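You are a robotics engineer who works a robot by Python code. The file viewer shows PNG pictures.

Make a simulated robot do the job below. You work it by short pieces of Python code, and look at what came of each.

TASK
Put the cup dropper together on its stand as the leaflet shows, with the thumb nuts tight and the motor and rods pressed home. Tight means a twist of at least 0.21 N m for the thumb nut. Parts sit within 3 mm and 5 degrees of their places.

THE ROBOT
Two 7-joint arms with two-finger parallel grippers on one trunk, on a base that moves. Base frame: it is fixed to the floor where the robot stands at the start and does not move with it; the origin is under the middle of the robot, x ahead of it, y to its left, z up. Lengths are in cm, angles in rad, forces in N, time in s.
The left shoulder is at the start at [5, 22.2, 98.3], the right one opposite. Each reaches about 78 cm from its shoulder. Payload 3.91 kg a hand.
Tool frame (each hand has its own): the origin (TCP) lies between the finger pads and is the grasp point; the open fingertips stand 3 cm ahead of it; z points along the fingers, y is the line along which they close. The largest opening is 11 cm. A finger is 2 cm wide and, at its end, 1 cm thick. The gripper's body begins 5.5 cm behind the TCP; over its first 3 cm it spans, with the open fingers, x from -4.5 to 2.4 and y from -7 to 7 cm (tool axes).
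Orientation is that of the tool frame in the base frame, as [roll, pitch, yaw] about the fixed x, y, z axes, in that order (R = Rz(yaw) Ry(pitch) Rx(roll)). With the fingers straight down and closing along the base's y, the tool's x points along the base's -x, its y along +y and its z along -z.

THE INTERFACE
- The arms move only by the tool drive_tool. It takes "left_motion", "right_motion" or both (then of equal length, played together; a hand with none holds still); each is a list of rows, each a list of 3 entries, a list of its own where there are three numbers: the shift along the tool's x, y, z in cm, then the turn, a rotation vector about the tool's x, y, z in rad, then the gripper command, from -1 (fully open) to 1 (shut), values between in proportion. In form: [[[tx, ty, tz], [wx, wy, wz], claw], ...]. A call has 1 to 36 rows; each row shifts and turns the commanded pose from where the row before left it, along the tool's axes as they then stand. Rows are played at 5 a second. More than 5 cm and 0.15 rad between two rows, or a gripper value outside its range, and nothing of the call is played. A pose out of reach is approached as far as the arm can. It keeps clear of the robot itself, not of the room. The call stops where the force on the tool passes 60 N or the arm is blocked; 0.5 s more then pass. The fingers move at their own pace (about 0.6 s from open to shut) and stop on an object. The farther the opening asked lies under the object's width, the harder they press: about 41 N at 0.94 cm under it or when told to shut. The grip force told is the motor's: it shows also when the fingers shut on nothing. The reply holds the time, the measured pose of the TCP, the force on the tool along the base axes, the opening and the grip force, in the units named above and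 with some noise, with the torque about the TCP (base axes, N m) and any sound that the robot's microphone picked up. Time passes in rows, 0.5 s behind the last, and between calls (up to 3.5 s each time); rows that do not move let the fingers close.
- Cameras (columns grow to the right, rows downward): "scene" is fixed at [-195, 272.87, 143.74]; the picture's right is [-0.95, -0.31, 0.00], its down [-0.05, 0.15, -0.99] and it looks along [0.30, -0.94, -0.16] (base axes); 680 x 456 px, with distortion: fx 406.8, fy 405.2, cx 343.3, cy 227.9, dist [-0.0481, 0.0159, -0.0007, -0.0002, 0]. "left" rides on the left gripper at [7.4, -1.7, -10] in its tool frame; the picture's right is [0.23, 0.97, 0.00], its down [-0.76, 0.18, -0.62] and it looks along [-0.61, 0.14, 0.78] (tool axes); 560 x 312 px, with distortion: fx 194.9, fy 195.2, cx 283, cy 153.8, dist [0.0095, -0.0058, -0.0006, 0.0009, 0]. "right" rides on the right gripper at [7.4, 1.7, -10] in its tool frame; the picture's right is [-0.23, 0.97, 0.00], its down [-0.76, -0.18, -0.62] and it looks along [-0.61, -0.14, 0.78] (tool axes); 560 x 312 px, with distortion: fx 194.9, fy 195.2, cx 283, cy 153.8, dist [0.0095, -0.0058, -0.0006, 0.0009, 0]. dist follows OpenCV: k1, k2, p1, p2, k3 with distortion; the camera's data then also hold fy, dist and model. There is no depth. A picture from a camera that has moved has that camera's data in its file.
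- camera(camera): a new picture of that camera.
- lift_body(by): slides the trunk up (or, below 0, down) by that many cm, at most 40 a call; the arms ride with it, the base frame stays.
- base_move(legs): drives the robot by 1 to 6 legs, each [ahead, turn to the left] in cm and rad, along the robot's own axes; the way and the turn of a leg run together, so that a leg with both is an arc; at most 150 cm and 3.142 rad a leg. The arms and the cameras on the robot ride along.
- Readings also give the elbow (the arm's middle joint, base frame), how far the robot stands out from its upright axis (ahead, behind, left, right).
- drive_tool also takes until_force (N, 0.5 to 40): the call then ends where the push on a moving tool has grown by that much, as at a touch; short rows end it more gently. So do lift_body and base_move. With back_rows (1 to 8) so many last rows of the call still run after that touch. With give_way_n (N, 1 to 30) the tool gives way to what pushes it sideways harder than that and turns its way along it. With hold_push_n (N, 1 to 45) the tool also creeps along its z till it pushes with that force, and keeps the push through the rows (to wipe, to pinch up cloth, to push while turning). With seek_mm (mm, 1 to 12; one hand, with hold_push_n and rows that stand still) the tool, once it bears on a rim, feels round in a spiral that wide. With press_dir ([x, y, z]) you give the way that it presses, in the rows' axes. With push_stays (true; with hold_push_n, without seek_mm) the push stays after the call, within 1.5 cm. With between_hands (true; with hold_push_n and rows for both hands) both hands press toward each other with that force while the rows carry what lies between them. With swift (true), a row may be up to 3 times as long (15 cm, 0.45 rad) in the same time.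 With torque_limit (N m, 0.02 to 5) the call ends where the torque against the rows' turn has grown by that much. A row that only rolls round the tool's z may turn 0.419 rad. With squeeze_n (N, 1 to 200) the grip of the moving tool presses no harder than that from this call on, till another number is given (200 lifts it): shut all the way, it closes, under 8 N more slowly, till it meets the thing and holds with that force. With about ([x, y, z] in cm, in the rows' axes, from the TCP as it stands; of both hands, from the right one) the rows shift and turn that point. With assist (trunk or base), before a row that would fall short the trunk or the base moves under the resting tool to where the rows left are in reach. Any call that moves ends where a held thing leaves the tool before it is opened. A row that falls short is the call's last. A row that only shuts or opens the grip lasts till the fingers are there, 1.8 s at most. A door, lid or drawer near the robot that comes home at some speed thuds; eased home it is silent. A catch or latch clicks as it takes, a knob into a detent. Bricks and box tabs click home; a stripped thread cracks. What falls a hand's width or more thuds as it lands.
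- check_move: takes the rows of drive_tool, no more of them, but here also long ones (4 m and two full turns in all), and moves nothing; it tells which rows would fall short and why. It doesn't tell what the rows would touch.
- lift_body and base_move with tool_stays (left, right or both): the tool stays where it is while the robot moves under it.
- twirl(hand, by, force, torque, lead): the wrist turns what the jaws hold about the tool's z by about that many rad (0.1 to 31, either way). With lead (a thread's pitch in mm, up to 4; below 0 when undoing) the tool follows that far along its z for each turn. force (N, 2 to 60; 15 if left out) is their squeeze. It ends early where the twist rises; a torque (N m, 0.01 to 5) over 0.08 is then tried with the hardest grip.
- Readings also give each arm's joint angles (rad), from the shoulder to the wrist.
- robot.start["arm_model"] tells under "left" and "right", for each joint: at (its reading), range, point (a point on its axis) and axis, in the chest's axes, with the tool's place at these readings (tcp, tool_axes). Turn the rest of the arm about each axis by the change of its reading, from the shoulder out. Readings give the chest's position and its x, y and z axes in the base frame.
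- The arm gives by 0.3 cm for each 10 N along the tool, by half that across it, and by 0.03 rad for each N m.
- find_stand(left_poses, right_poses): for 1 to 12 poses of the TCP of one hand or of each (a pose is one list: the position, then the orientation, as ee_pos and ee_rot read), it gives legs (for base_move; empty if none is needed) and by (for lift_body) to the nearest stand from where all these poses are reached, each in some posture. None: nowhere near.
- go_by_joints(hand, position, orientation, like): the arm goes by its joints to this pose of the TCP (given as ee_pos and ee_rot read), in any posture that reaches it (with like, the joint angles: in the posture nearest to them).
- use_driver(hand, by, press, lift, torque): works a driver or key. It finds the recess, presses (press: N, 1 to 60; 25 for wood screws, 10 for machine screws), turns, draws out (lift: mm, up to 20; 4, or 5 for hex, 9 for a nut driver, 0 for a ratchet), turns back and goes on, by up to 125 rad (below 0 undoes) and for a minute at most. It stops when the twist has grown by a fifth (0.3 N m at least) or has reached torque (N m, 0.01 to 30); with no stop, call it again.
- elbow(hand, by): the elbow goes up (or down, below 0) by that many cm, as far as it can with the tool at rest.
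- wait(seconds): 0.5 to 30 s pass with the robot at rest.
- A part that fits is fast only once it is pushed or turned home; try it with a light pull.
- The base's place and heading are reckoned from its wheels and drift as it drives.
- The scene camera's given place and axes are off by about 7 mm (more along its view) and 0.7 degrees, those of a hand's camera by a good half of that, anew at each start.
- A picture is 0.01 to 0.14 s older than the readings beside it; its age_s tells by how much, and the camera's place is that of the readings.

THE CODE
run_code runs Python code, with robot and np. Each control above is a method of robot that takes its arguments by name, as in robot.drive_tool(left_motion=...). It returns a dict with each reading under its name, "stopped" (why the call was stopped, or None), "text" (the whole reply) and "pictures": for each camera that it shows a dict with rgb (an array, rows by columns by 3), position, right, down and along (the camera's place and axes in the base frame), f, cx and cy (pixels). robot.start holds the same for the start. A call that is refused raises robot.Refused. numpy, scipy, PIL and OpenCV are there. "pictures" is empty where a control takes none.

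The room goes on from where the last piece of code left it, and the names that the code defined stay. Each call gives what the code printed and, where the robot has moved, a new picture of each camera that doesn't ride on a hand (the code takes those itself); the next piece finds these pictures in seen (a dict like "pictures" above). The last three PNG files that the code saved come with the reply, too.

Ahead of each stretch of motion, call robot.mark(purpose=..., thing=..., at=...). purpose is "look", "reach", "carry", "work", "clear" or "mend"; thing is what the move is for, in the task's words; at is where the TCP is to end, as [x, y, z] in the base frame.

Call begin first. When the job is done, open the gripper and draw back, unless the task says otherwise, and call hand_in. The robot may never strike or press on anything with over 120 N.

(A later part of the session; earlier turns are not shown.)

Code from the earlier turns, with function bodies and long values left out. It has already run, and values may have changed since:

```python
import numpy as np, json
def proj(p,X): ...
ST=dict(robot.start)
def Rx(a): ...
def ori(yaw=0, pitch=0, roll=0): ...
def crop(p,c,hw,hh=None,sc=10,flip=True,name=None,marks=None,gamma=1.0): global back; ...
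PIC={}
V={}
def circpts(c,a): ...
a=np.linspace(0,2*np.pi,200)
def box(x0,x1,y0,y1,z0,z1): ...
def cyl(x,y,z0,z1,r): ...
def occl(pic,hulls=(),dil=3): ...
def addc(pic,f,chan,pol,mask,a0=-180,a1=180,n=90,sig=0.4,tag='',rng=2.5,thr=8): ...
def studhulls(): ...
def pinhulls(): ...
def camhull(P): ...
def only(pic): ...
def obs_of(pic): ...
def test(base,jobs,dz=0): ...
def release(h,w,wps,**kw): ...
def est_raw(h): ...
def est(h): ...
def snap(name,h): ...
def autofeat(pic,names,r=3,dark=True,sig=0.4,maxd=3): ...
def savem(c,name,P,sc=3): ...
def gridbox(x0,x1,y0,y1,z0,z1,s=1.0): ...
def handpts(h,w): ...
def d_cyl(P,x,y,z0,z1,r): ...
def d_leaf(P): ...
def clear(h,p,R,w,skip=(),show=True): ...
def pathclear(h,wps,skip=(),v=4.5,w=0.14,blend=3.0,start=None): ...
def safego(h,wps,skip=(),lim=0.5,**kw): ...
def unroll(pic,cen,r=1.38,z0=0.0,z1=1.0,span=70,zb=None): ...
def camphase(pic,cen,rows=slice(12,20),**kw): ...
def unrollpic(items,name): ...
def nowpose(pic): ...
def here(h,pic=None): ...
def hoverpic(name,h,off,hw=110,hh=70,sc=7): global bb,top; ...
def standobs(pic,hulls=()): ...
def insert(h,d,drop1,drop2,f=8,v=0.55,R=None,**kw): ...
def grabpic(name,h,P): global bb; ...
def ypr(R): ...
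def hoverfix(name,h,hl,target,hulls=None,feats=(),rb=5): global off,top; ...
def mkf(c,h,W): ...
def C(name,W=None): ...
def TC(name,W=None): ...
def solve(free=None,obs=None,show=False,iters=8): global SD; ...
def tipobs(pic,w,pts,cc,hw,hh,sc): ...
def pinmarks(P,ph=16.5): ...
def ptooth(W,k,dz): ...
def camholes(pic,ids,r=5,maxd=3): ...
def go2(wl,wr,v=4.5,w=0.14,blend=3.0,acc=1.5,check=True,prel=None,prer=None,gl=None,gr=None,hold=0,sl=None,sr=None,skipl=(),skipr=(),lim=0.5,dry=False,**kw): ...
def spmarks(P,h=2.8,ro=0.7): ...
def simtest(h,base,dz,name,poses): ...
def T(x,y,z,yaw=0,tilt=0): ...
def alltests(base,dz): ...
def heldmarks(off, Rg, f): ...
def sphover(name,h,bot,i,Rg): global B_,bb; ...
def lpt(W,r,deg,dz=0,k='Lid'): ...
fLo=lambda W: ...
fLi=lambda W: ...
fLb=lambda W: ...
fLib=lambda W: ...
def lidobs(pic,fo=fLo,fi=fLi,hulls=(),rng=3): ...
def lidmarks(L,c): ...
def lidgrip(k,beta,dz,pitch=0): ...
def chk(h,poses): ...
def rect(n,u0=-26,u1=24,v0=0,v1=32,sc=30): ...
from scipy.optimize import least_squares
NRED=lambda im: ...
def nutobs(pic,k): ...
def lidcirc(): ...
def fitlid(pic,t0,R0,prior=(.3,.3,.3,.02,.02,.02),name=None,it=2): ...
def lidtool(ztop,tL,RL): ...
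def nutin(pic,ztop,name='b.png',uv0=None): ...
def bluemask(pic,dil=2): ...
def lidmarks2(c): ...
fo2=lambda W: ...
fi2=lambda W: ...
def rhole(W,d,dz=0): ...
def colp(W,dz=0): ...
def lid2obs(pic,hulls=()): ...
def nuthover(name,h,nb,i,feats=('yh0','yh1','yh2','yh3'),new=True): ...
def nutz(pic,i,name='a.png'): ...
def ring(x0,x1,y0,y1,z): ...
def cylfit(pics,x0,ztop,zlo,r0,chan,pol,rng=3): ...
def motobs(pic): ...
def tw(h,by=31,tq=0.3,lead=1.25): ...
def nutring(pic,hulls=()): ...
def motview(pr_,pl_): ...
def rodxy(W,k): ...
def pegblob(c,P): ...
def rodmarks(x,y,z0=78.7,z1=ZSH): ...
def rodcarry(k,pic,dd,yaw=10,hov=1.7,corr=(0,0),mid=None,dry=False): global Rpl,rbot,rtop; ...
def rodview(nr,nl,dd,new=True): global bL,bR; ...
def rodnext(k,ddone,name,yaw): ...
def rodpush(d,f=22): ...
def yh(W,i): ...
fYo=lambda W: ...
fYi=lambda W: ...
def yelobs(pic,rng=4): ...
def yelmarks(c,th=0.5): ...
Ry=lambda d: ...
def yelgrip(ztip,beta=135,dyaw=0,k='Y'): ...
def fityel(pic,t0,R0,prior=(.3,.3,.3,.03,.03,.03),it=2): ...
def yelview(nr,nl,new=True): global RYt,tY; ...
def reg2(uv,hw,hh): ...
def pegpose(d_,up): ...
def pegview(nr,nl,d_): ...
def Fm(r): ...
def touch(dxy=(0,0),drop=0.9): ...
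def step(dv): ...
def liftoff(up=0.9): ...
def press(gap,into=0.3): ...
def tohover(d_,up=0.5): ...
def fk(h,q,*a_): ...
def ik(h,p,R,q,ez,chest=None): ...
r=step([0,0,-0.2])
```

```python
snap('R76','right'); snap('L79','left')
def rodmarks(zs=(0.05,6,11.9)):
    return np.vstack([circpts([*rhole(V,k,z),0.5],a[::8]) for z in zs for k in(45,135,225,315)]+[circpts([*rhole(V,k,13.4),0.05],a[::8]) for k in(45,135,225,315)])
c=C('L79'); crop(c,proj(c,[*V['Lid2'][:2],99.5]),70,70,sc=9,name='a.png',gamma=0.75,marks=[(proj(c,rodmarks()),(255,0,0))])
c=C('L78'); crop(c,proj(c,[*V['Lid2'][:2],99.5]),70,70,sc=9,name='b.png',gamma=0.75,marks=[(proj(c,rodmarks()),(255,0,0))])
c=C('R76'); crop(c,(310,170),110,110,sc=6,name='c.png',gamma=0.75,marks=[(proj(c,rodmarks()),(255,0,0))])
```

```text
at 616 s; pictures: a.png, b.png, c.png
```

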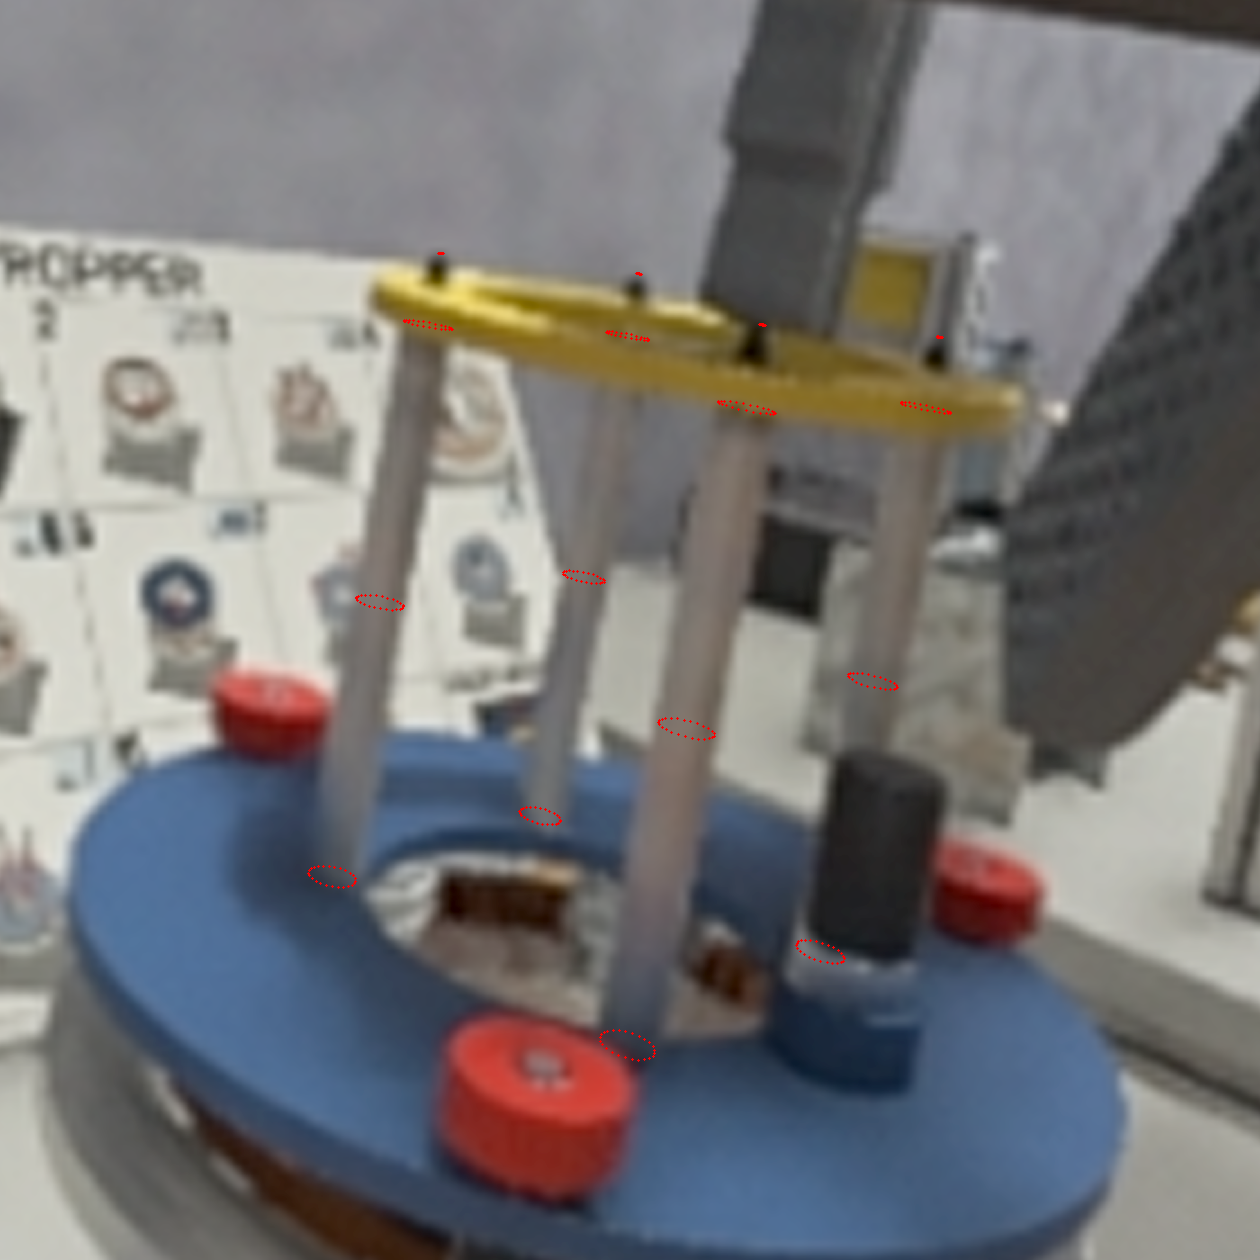

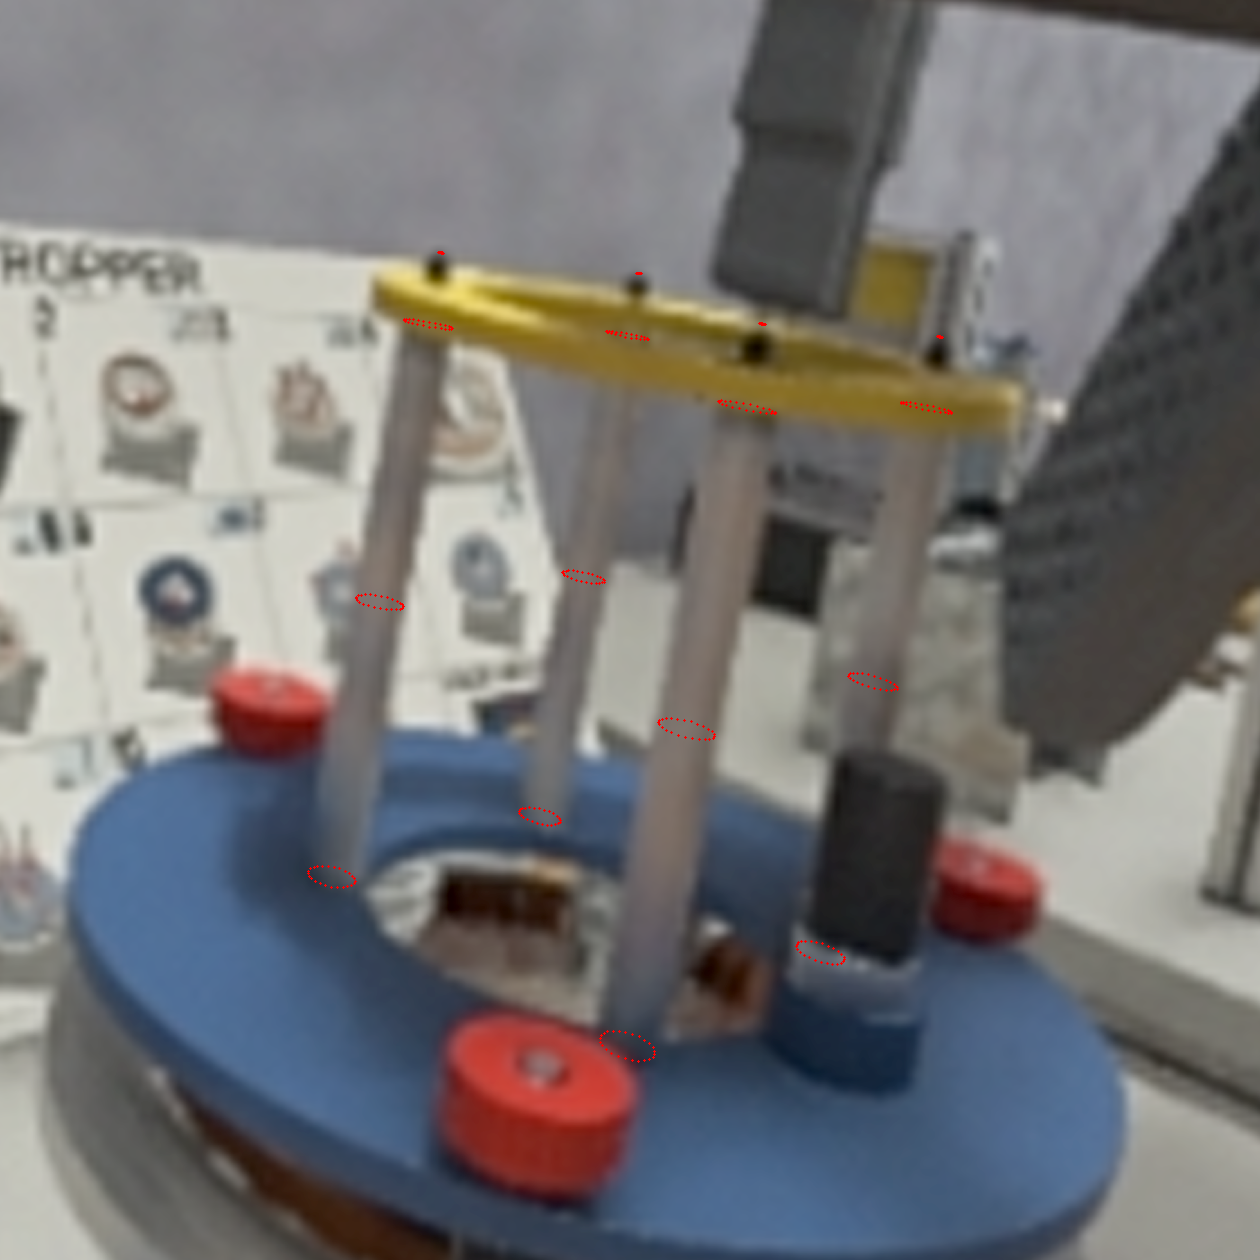

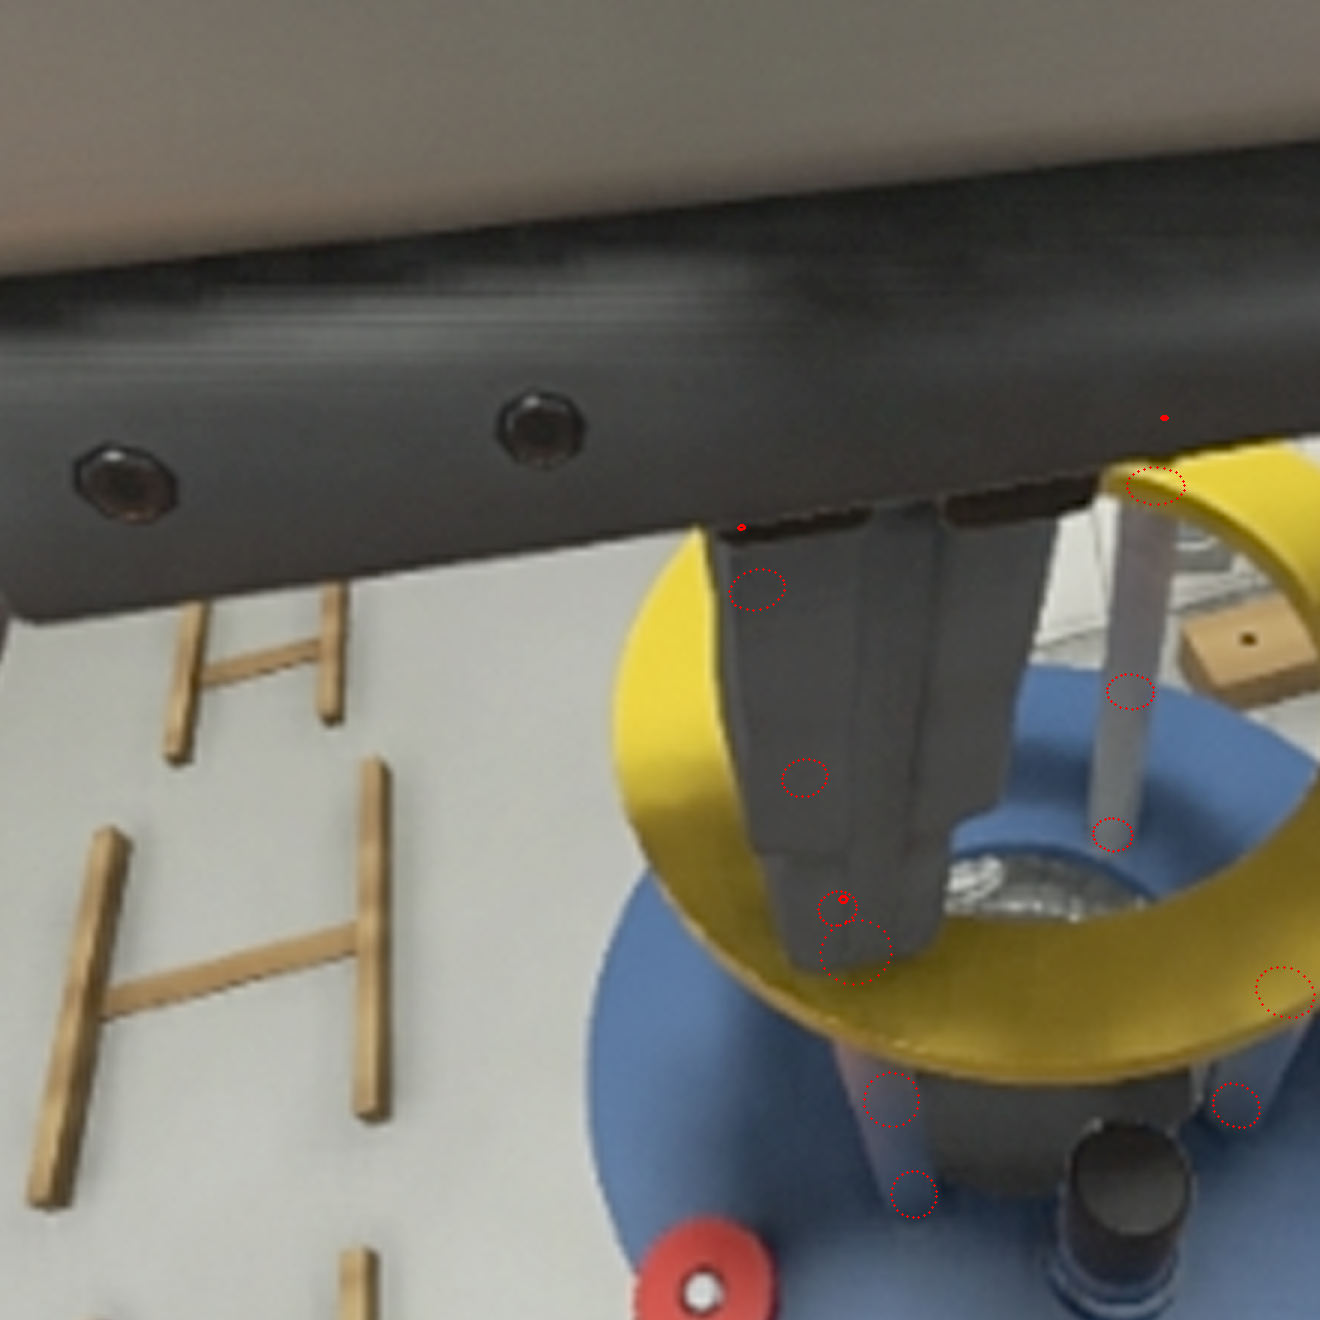

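```python
import cv2
def avgshot(h,n=8):
    return np.mean([robot.camera(camera=h)['pictures'][h]['rgb'].astype(np.float32) for _ in range(n)],0)
print(PIC['L78'].keys()); print([k for k in PIC if k.startswith('L7')])
def gray(n):
    return cv2.GaussianBlur(np.asarray(C(n)['rgb'],np.float32).mean(2) if isinstance(n,str) else n.mean(2),(0,0),0.8)
def shift1d(A,B,cx,cy,w=6,h=4):
    # horizontal shift of B against A in a window
    ys=np.arange(-h,h+.1,1); xs=np.arange(-w,w+.1,0.5); X,Y=np.meshgrid(xs+cx,ys+cy)
    from scipy.ndimage import map_coordinates as mc
    a_=mc(A,[Y,X],order=3)
    def f(p): return (p[1]*mc(B,[Y,X+p[0]],order=3)+p[2]-a_).ravel()
    return least_squares(f,[0,1,0]).x[0]
c=C('L79')
for n0,n1 in (('L77','L78'),('L78','L79'),('L76','L77')):
    if n0 not in PIC: continue
    A,B=gray(n0),gray(n1); print(n0,n1)
    for k in (45,135,225,315):
        out=[]
        for z in (2,6,10.5,13.0):
            u=np.ravel(proj(c,rhole(V,k,z))); out.append(round(shift1d(A,B,u[0],u[1],h=(1 if z>12 else 4),w=(3 if z>12 else 6)),2))
        print(' ',k,out)
    for kk in (0,1,2):
        pass
    u=np.ravel(proj(c,[*V['Lid2'][:2],99.5])); 
    for nm,(x,y) in dict(ringL=(375,300),ringR=(1020,405),nut=(215,700),nut2=(440,1100),motor=(815,850)).items():
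        print(' ',nm,round(shift1d(A,B,u[0]-70+x/9,u[1]-70+y/9,w=4,h=2),2))
print('px per cm',np.ravel(proj(c,rhole(V,135,13)+[0.1,0,0])-proj(c,rhole(V,135,13)))*10,np.ravel(proj(c,rhole(V,135,13)+[0,0.1,0])-proj(c,rhole(V,135,13)))*10)
```

```text
dict_keys(['h', 'p', 'stand', 'Rt', 'pt', 'ee', 'w', 'q', 'chest'])
['L7', 'L70', 'L71', 'L72', 'L73', 'L74', 'L75', 'L76', 'L77', 'L78', 'L79']
L77 L78
  45 [np.float64(-0.02), np.float64(0.0), np.float64(-0.02), np.float64(-0.0)]
  135 [np.float64(-0.04), np.float64(-0.0), np.float64(-0.03), np.float64(0.08)]
  225 [np.float64(-0.01), np.float64(0.0), np.float64(0.0), np.float64(0.0)]
  315 [np.float64(0.0), np.float64(0.0), np.float64(-0.0), np.float64(-0.01)]
  ringL -0.01
  ringR 0.0
  nut 0.0
  nut2 -0.02
  motor -0.0
L78 L79
  45 [np.float64(0.05), np.float64(0.14), np.float64(0.2), np.float64(0.0)]
  135 [np.float64(-0.01), np.float64(0.32), np.float64(0.1), np.float64(0.0)]
  225 [np.float64(0.11), np.float64(0.03), np.float64(-0.0), np.float64(0.04)]
  315 [np.float64(0.07), np.float64(0.05), np.float64(0.01), np.float64(0.06)]
  ringL 0.0
  ringR 0.0
  nut 0.0
  nut2 0.02
  motor 0.01
L76 L77
  45 [np.float64(0.01), np.float64(0.0), np.float64(0.03), np.float64(-0.0)]
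  135 [np.float64(0.03), np.float64(-0.01), np.float64(0.01), np.float64(0.01)]
  225 [np.float64(0.01), np.float64(0.0), np.float64(0.01), np.float64(0.0)]
  315 [np.float64(-0.08), np.float64(0.04), np.float64(0.0), np.float64(0.0)]
  ringL -0.03
  ringR 0.0
  nut 0.0
  nut2 0.0
  motor -0.0
px per cm [5.67338976 1.28854357] [2.84545751 0.09931318]
at 616 s; pictures: none, as the robot has not moved
```

```python
from scipy.ndimage import map_coordinates as mc
def gray(n):
    return cv2.GaussianBlur(np.asarray(C(n)['rgb'],np.float64).mean(2) if isinstance(n,str) else n.astype(np.float64).mean(2),(0,0),0.6)
def shift1d(A,B,cx,cy,w=6,h=4):
    ys=np.arange(-h,h+.1,1); xs=np.arange(-w,w+.1,0.5); X,Y=np.meshgrid(xs+cx,ys+cy)
    a_=mc(A,[Y,X],order=3); a_=a_-a_.mean(); best=[]
    ds=np.arange(-1.5,1.51,0.03); Bs=B[int(cy)-20:int(cy)+21,int(cx)-20:int(cx)+21]
    for d_ in ds:
        b_=mc(Bs,[Y-int(cy)+20,X+d_-int(cx)+20],order=3); b_=b_-b_.mean(); best.append((a_*b_).sum()/np.sqrt((a_**2).sum()*(b_**2).sum()))
    return float(round(ds[np.argmax(best)],2))
def cmp(n0,n1):
    A,B=gray(n0),gray(n1); c=C('L79')
    for k in (45,135,225,315):
        out=[]
        for z in (2,6,9,10.5,12.95):
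            u=np.ravel(proj(c,rhole(V,k,z))); out.append(shift1d(A,B,u[0]-(0.4 if z>12 else 0),u[1],h=(0.5 if z>12 else 3),w=(3 if z>12 else 6)))
        print(' ',k,out)
    u=np.ravel(proj(c,[*V['Lid2'][:2],99.5])); 
    print('  ',{nm:shift1d(A,B,u[0]-70+x/9,u[1]-70+y/9,w=4,h=2) for nm,(x,y) in dict(ringL=(375,300),ringR=(1020,405),nut=(215,700),nut2=(440,1100),motor=(815,850)).items()})
for n0,n1 in (('L75','L76'),('L76','L77'),('L77','L78'),('L78','L79')):
    print(n0,n1); cmp(n0,n1)
```

```text
L75 L76
  45 [-0.03, 0.0, 0.03, 0.0, 0.0]
  135 [-0.03, 0.06, -0.03, 0.06, 0.33]
  225 [0.0, 0.03, 0.0, 0.0, -0.45]
  315 [0.0, -0.06, 0.39, -0.12, -0.33]
   {'ringL': -0.21, 'ringR': -0.84, 'nut': 0.06, 'nut2': -0.21, 'motor': 0.03}
L76 L77
  45 [0.03, 0.03, 0.06, 0.06, 0.0]
  135 [0.09, -0.03, 0.0, 0.09, 0.33]
  225 [-0.03, -0.06, 0.03, 0.06, 0.36]
  315 [-0.03, 0.09, -0.03, 0.42, 0.24]
   {'ringL': -0.09, 'ringR': 0.03, 'nut': -0.03, 'nut2': -1.5, 'motor': 0.03}
L77 L78
  45 [-0.18, 0.0, -0.03, -0.03, -0.03]
  135 [-0.03, 0.0, 0.03, -0.09, 0.36]
  225 [-0.09, 0.06, 0.03, 0.03, 0.03]
  315 [0.0, 0.0, -0.18, -0.09, -0.03]
   {'ringL': 0.12, 'ringR': 0.06, 'nut': 0.0, 'nut2': 1.5, 'motor': 0.0}
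L78 L79
  45 [0.27, 0.21, 0.15, 0.24, 0.27]
  135 [0.0, 0.39, 0.57, 0.6, 0.66]
  225 [0.24, 0.33, 0.3, 0.18, 0.3]
  315 [0.24, 0.18, 0.33, 0.06, 0.27]
   {'ringL': 0.48, 'ringR': 0.12, 'nut': -0.03, 'nut2': -0.03, 'motor': 0.15}
at 616 s; pictures: none, as the robot has not moved
```

```python
from PIL import Image
c=C('L79'); u=np.ravel(proj(c,[*V['Lid2'][:2],99.5])).astype(int)
now=avgshot('left',6)
A=(np.asarray(C('L78')['rgb'],float)+np.asarray(C('L77')['rgb'],float))/2; B=now.astype(float)
def win(I): return I[u[1]-60:u[1]+70,u[0]-70:u[0]+70]
gA,gB=win(A).mean(2),win(B).mean(2); k_=np.median(gA/gB); print(k_)
D=np.clip(128+4*(gB*k_-gA),0,255).astype(np.uint8)
Image.fromarray(cv2.resize(D,None,fx=9,fy=9,interpolation=cv2.INTER_CUBIC)).save('a.png')
Image.fromarray(cv2.resize(np.clip(255*(win(B)/255)**0.75,0,255).astype(np.uint8),None,fx=9,fy=9,interpolation=cv2.INTER_CUBIC)).save('b.png')
L_press135=now
```

```text
0.9909760614090115
at 616 s; pictures: a.png, b.png
```

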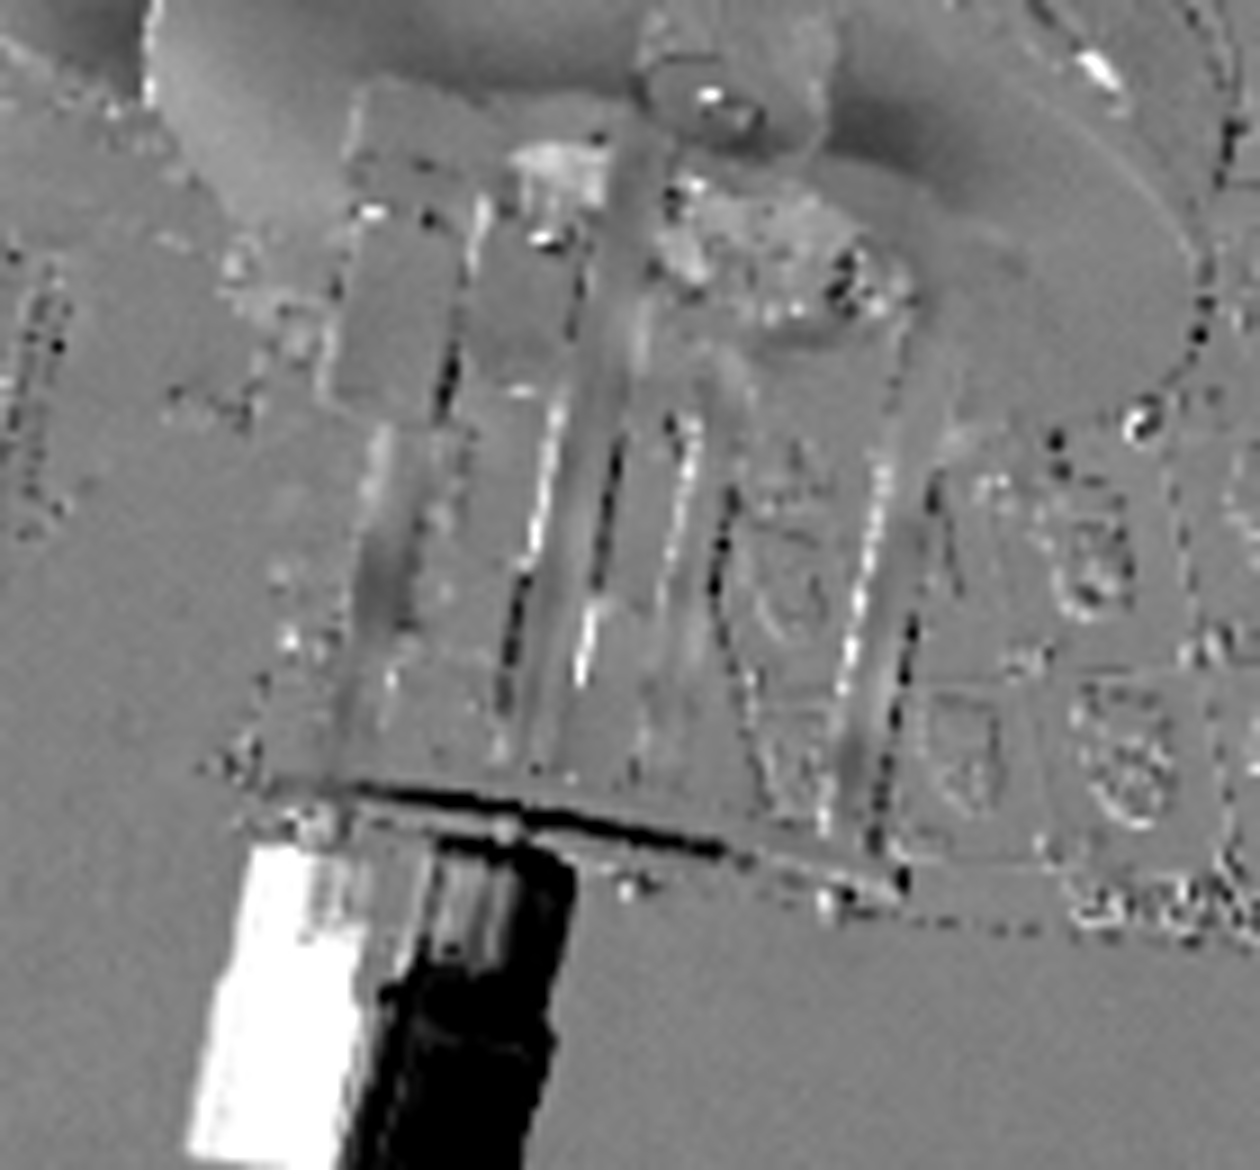

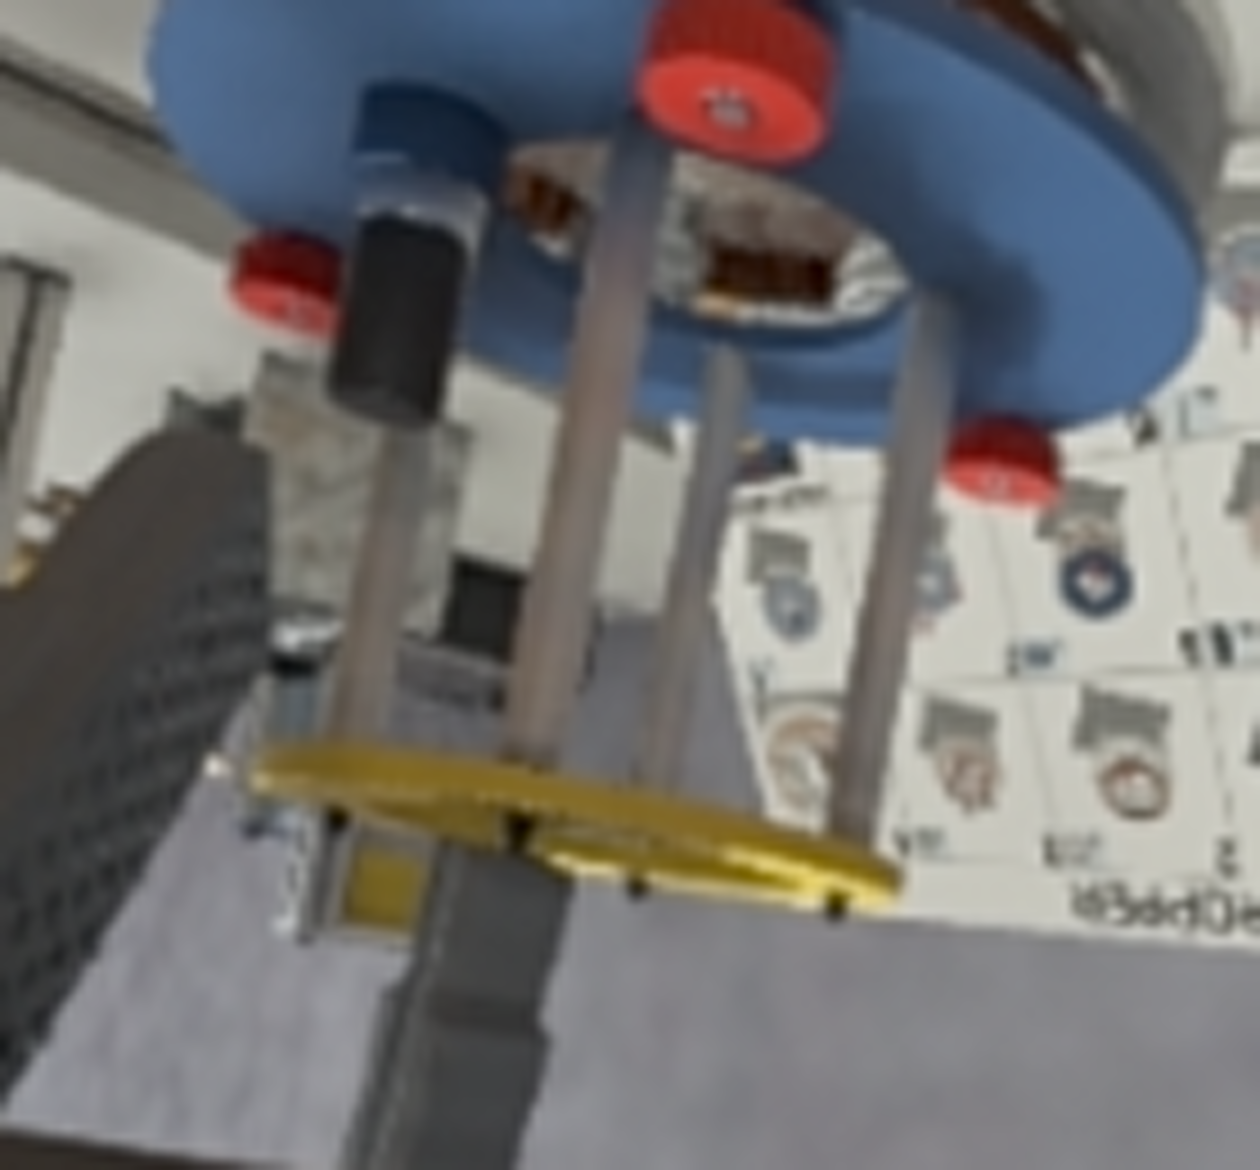

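```python
r=step([0,0,-0.3])
```

```text
step [ 0.   0.  -0.3] F [-0.38 -0.39 19.74] now [0.5, -1.1, 19.5] T [0.06, -0.01, -0.01] pos [66.13, -0.3, 109.46] heard None None
at 617 s; pictures: scene
```

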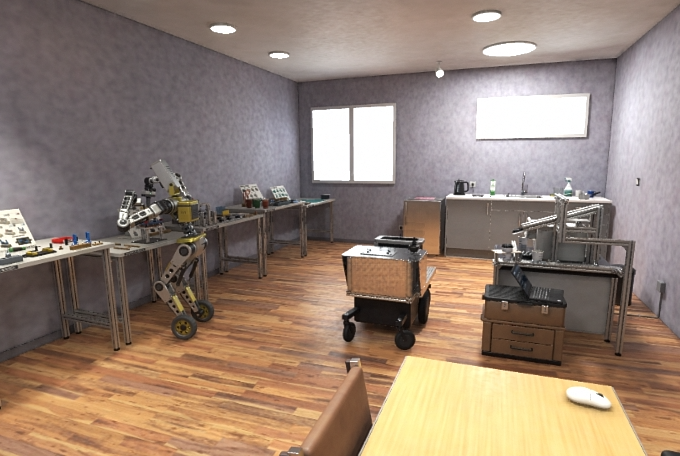

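```python
def cmp2(A,B):
    A,B=gray(A),gray(B); c=C('L79'); res={}
    for k in (45,135,225,315):
        out=[]
        for z in (2,4,6,8,9.5,10.5):
            u=np.ravel(proj(c,rhole(V,k,z))); out.append(shift1d(A,B,u[0],u[1],h=3,w=6))
        print(' ',k,out)
Lref=A.copy()
print('now'); cur=avgshot('left',5); cmp2(Lref,cur)
r=step([0,-0.06,0])
cur=avgshot('left',5); cmp2(Lref,cur)
```

```text
now
  45 [0.48, 0.33, 0.3, 0.33, 0.21, 0.3]
  135 [0.0, 0.57, 0.42, 0.45, 0.57, 0.33]
  225 [0.48, 0.45, 0.54, 0.39, 0.18, 0.27]
  315 [0.36, 0.24, 0.18, 0.33, 0.12, 0.15]
step [ 0.   -0.06  0.  ] F [-0.33 -0.44 19.18] now [0.1, -0.4, 18.4] T [0.11, -0.01, 0.03] pos [66.15, -0.28, 109.46] heard None None
  45 [0.42, 0.27, 0.27, 0.33, 0.21, 0.3]
  135 [0.09, 0.51, 0.45, 0.54, 0.69, 0.45]
  225 [0.39, 0.45, 0.48, 0.33, 0.24, 0.33]
  315 [0.33, 0.3, 0.21, 0.42, 0.06, 0.03]
at 618 s; pictures: scene
```

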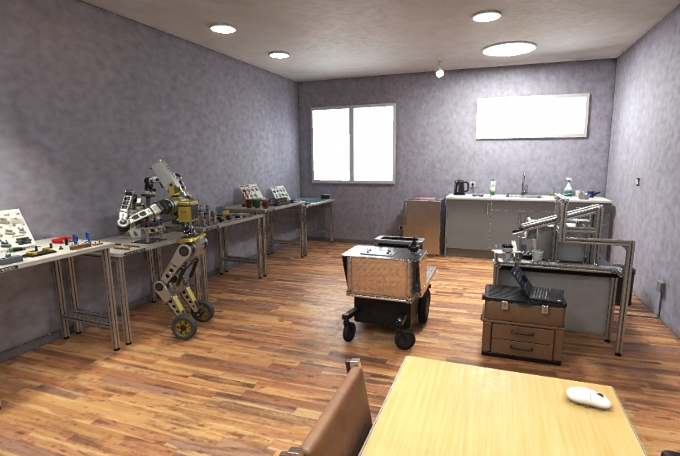

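```python
def fingershift(A,B):
    A,B=gray(A),gray(B); c=C('L79'); u=np.ravel(proj(c,[*V['Lid2'][:2],99.5])).astype(int)
    return [shift1d(A,B,u[0]-70+x/9,u[1]-60+y/9,w=3,h=3) for x,y in((555,960),(375,1090),(520,1100))]
prev=cur
r=step([0,-0.07,0])
cur=avgshot('left',5); cmp2(Lref,cur); print('finger',fingershift(prev,cur),fingershift(L_press135,cur))
```

```text
step [ 0.   -0.07  0.  ] F [-0.08 -0.51 19.08] now [-0.2, 0.0, 19.2] T [0.08, 0.02, -0.01] pos [66.23, -0.41, 109.52] heard None None
  45 [0.3, 0.3, 0.33, 0.36, 0.21, 0.3]
  135 [0.03, 0.45, 0.51, 0.57, 0.63, 0.6]
  225 [0.54, 0.42, 0.54, 0.42, 0.24, 0.33]
  315 [0.36, 0.24, 0.21, 0.3, 0.03, -0.03]
finger [0.09, 0.12, 0.18] [-0.03, -0.09, -0.06]
at 619 s; pictures: scene
```

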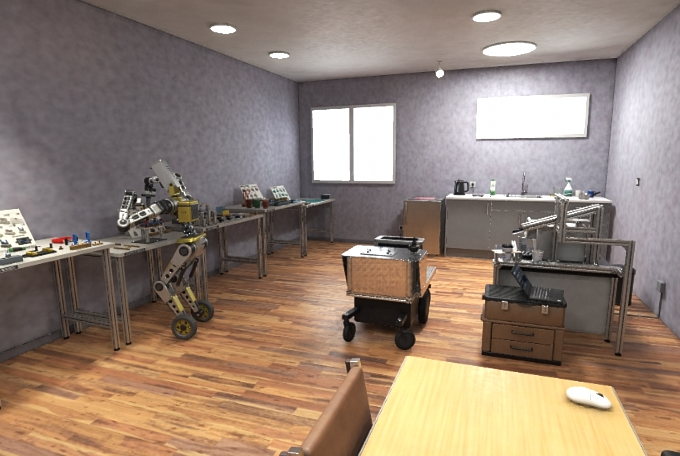

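```python
r=step([0,0,0.85])
cur=avgshot('left',5); cmp2(Lref,cur); print('finger',fingershift(L_press135,cur)); print(est('right')[0][2]-2.9-V['Lid2'][2], r['right_joint angles'])
def diffpic(A,B,name='a.png'):
    gA,gB=win(A).mean(2),win(B).mean(2); k_=np.median(gA/gB)
    D=np.clip(128+4*(gB*k_-gA),0,255).astype(np.uint8)[::-1,::-1]
    Image.fromarray(cv2.resize(np.ascontiguousarray(D),None,fx=8,fy=8,interpolation=cv2.INTER_CUBIC)).save(name)
u=np.ravel(proj(C('L79'),[*V['Lid2'][:2],99.5])).astype(int)
diffpic(Lref,cur)
```

```text
step [0.   0.   0.85] F [-0.1   0.39  2.49] now [-0.2, 0.4, 2.3] T [0.03, 0.02, 0.01] pos [66.29, -0.49, 109.57] heard None None
  45 [0.0, 0.12, 0.0, 0.0, 0.03, 0.03]
  135 [-0.15, 0.15, 0.12, 0.09, 0.21, 0.18]
  225 [0.0, 0.06, 0.03, 0.12, 0.0, 0.03]
  315 [-0.03, 0.0, -0.03, 0.06, 0.12, 0.21]
finger [-0.51, -0.36, -0.51]
13.417142048709039 [-0.649, 2.543, 1.232, 2.009, -0.792, 1.356, -1.627]
at 620 s; pictures: scene, a.png
```

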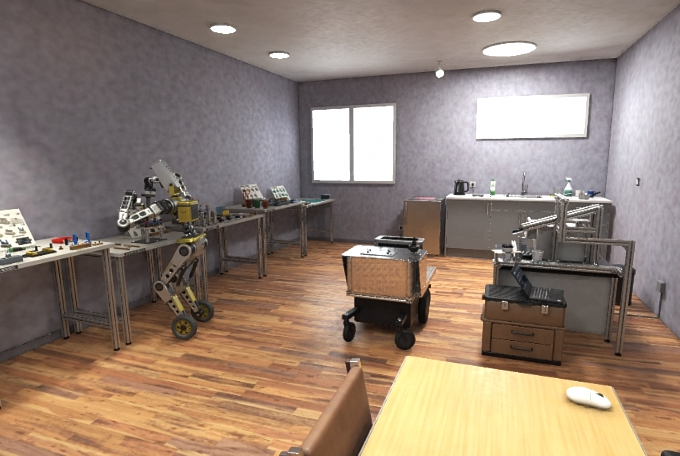

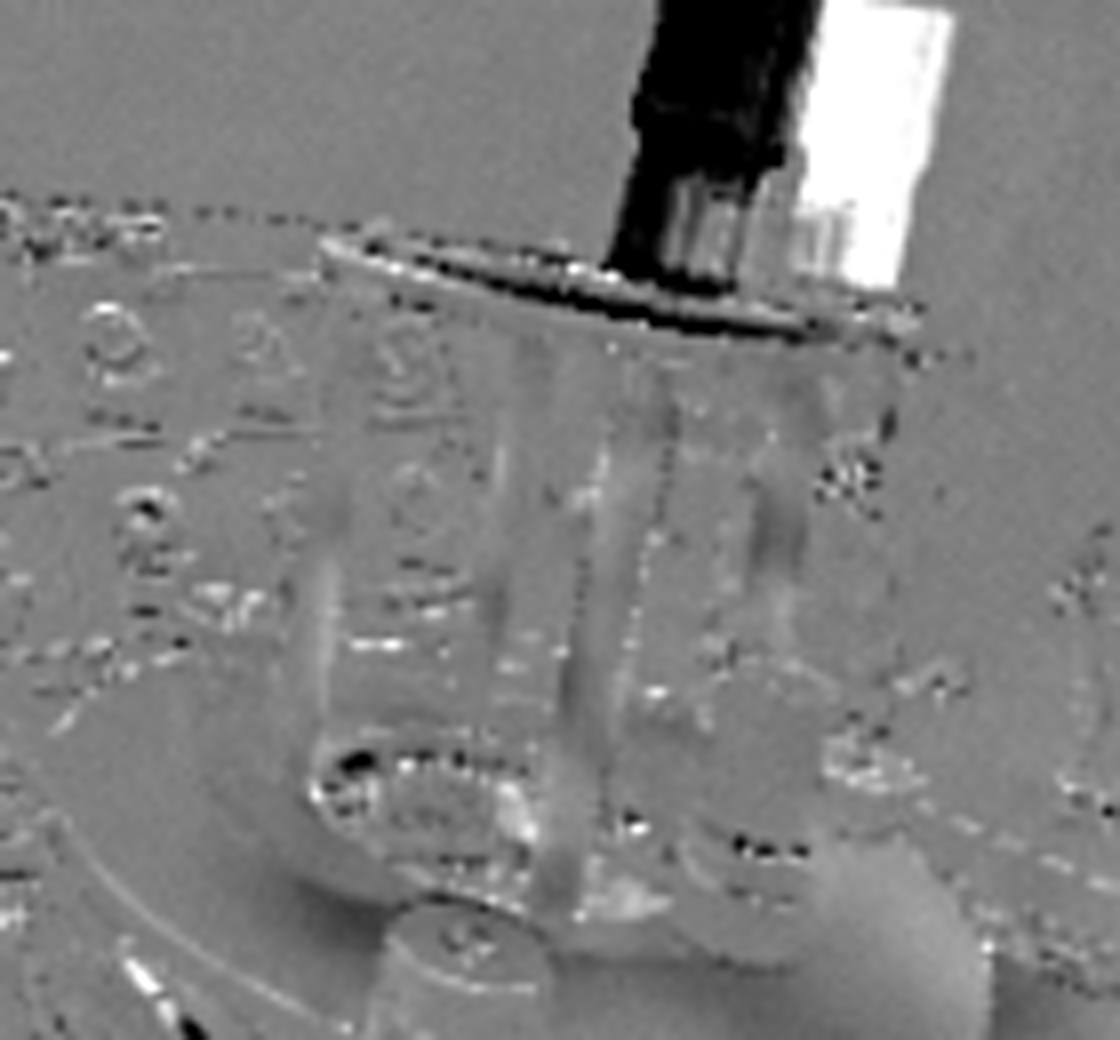

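```python
r=step([0,0,0.22])
cur=avgshot('left',5); cmp2(Lref,cur); print(est('right')[0][2]-2.9-V['Lid2'][2]); diffpic(Lref,cur); Lfree=cur
r=step([0,0,-0.55])
cur=avgshot('left',5); cmp2(Lref,cur)
```

```text
step [0.   0.   0.22] F [-0.12 -0.15  0.27] now [0.2, 0.2, 0.2] T [0.03, -0.03, 0.05] pos [66.1, -0.66, 109.64] heard None None
  45 [-0.18, 0.03, -0.03, 0.0, -0.03, 0.0]
  135 [-0.03, 0.18, 0.06, 0.03, -0.03, -0.15]
  225 [0.0, 0.03, 0.06, 0.09, 0.0, 0.06]
  315 [0.0, 0.0, 0.0, 0.09, 0.03, 0.15]
13.55203207621038
step [ 0.    0.   -0.55] F [ 0.07 -0.87  8.03] now [-0.4, -1.5, 8.7] T [-0.02, -0.01, -0.02] pos [66.17, -0.54, 109.43] heard snap None
  45 [0.18, 0.15, 0.15, 0.24, 0.12, 0.18]
  135 [0.0, 0.3, 0.21, 0.24, 0.39, 0.18]
  225 [0.09, 0.24, 0.15, 0.27, 0.24, 0.18]
  315 [0.21, 0.18, 0.12, 0.27, -0.09, 0.12]
at 621 s; pictures: scene, a.png
```

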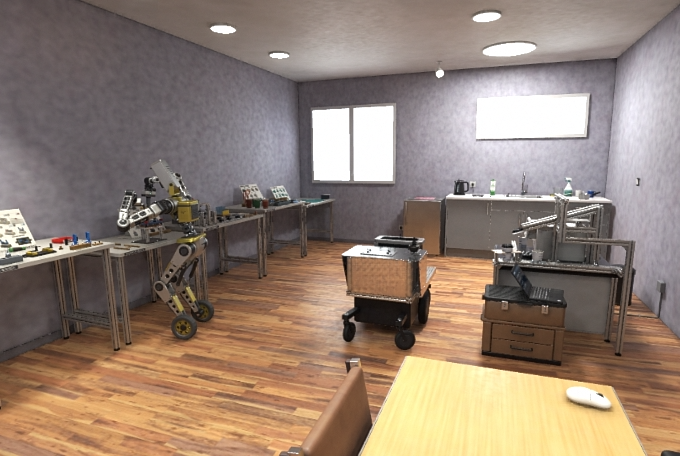

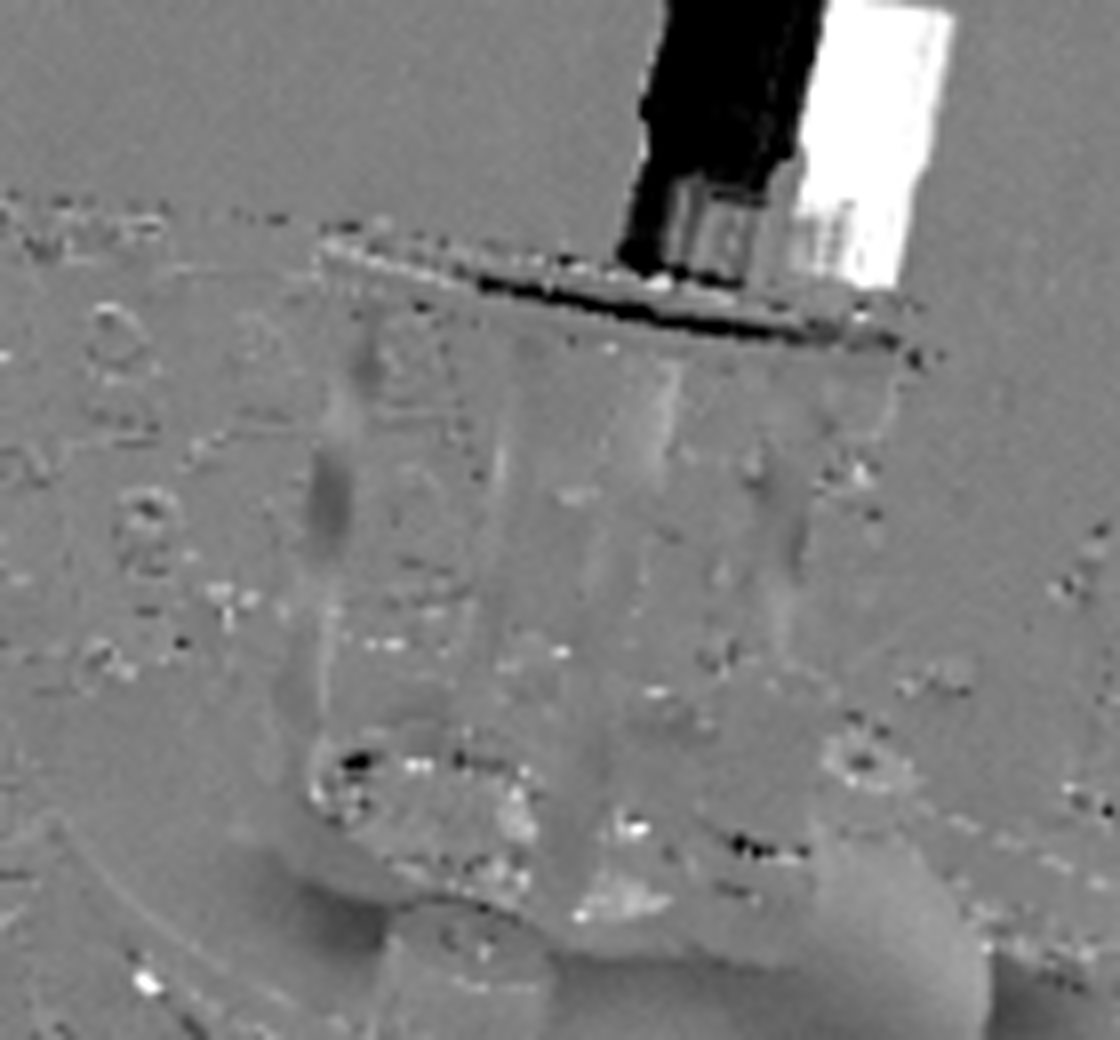

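```python
r=liftoff()
cur=avgshot('left',5); cmp2(Lref,cur); L135=cur
```

```text
liftoff F [0.4, 0.4, -0.1] pos [66.07, -0.65, 109.95] heard None None
  45 [0.0, -0.06, -0.09, -0.06, -0.12, -0.06]
  135 [-0.03, -0.12, -0.06, -0.09, 0.0, -0.06]
  225 [-0.12, -0.03, 0.06, -0.12, -0.06, -0.06]
  315 [-0.03, -0.12, -0.06, 0.12, 0.0, 0.09]
at 622 s; pictures: scene
```

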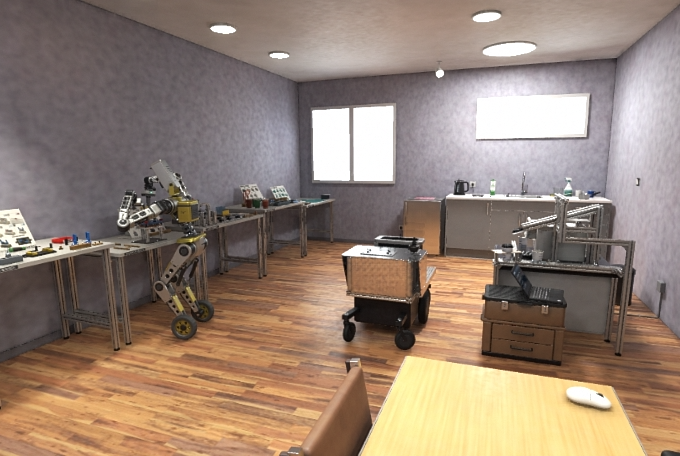

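```python
RP=Rx(13)@ori(-2,0)
e=tohover(45)
print(ST['right_joint angles'],ST['right_elbow'])
pegview('R77','L80',45)
L45=avgshot('left',5)
```

```text
right t 623.8 pos [ 73.52  -0.97 109.95] ypr [-1.9 -0.3 13.1] F [0.3, 0.1, -0.2] T [0.0, 0.04, -0.03] w 0.0 gf 32.0 stopped: None
   q [-0.75, 2.499, 1.201, 1.813, -0.855, 1.368, -1.826] elbow [63.78, -32.52, 126.97] chest [33.06, -0.21, 109.21]
   >> stops so far: 1
   est-aim [-0.12  0.16  0.1 ] [ 0.1  -0.16  0.08]
peg in tool [-0.11  0.14  0.56]
[-0.75, 2.499, 1.201, 1.813, -0.855, 1.368, -1.826] [63.78, -32.52, 126.97]
L80 rim 30 5 
 nut 0 20 nut 1 20 nut 2 19
peg in tool [-0.12 -0.    0.6 ]
at 624 s; pictures: scene, a.png, b.png
```

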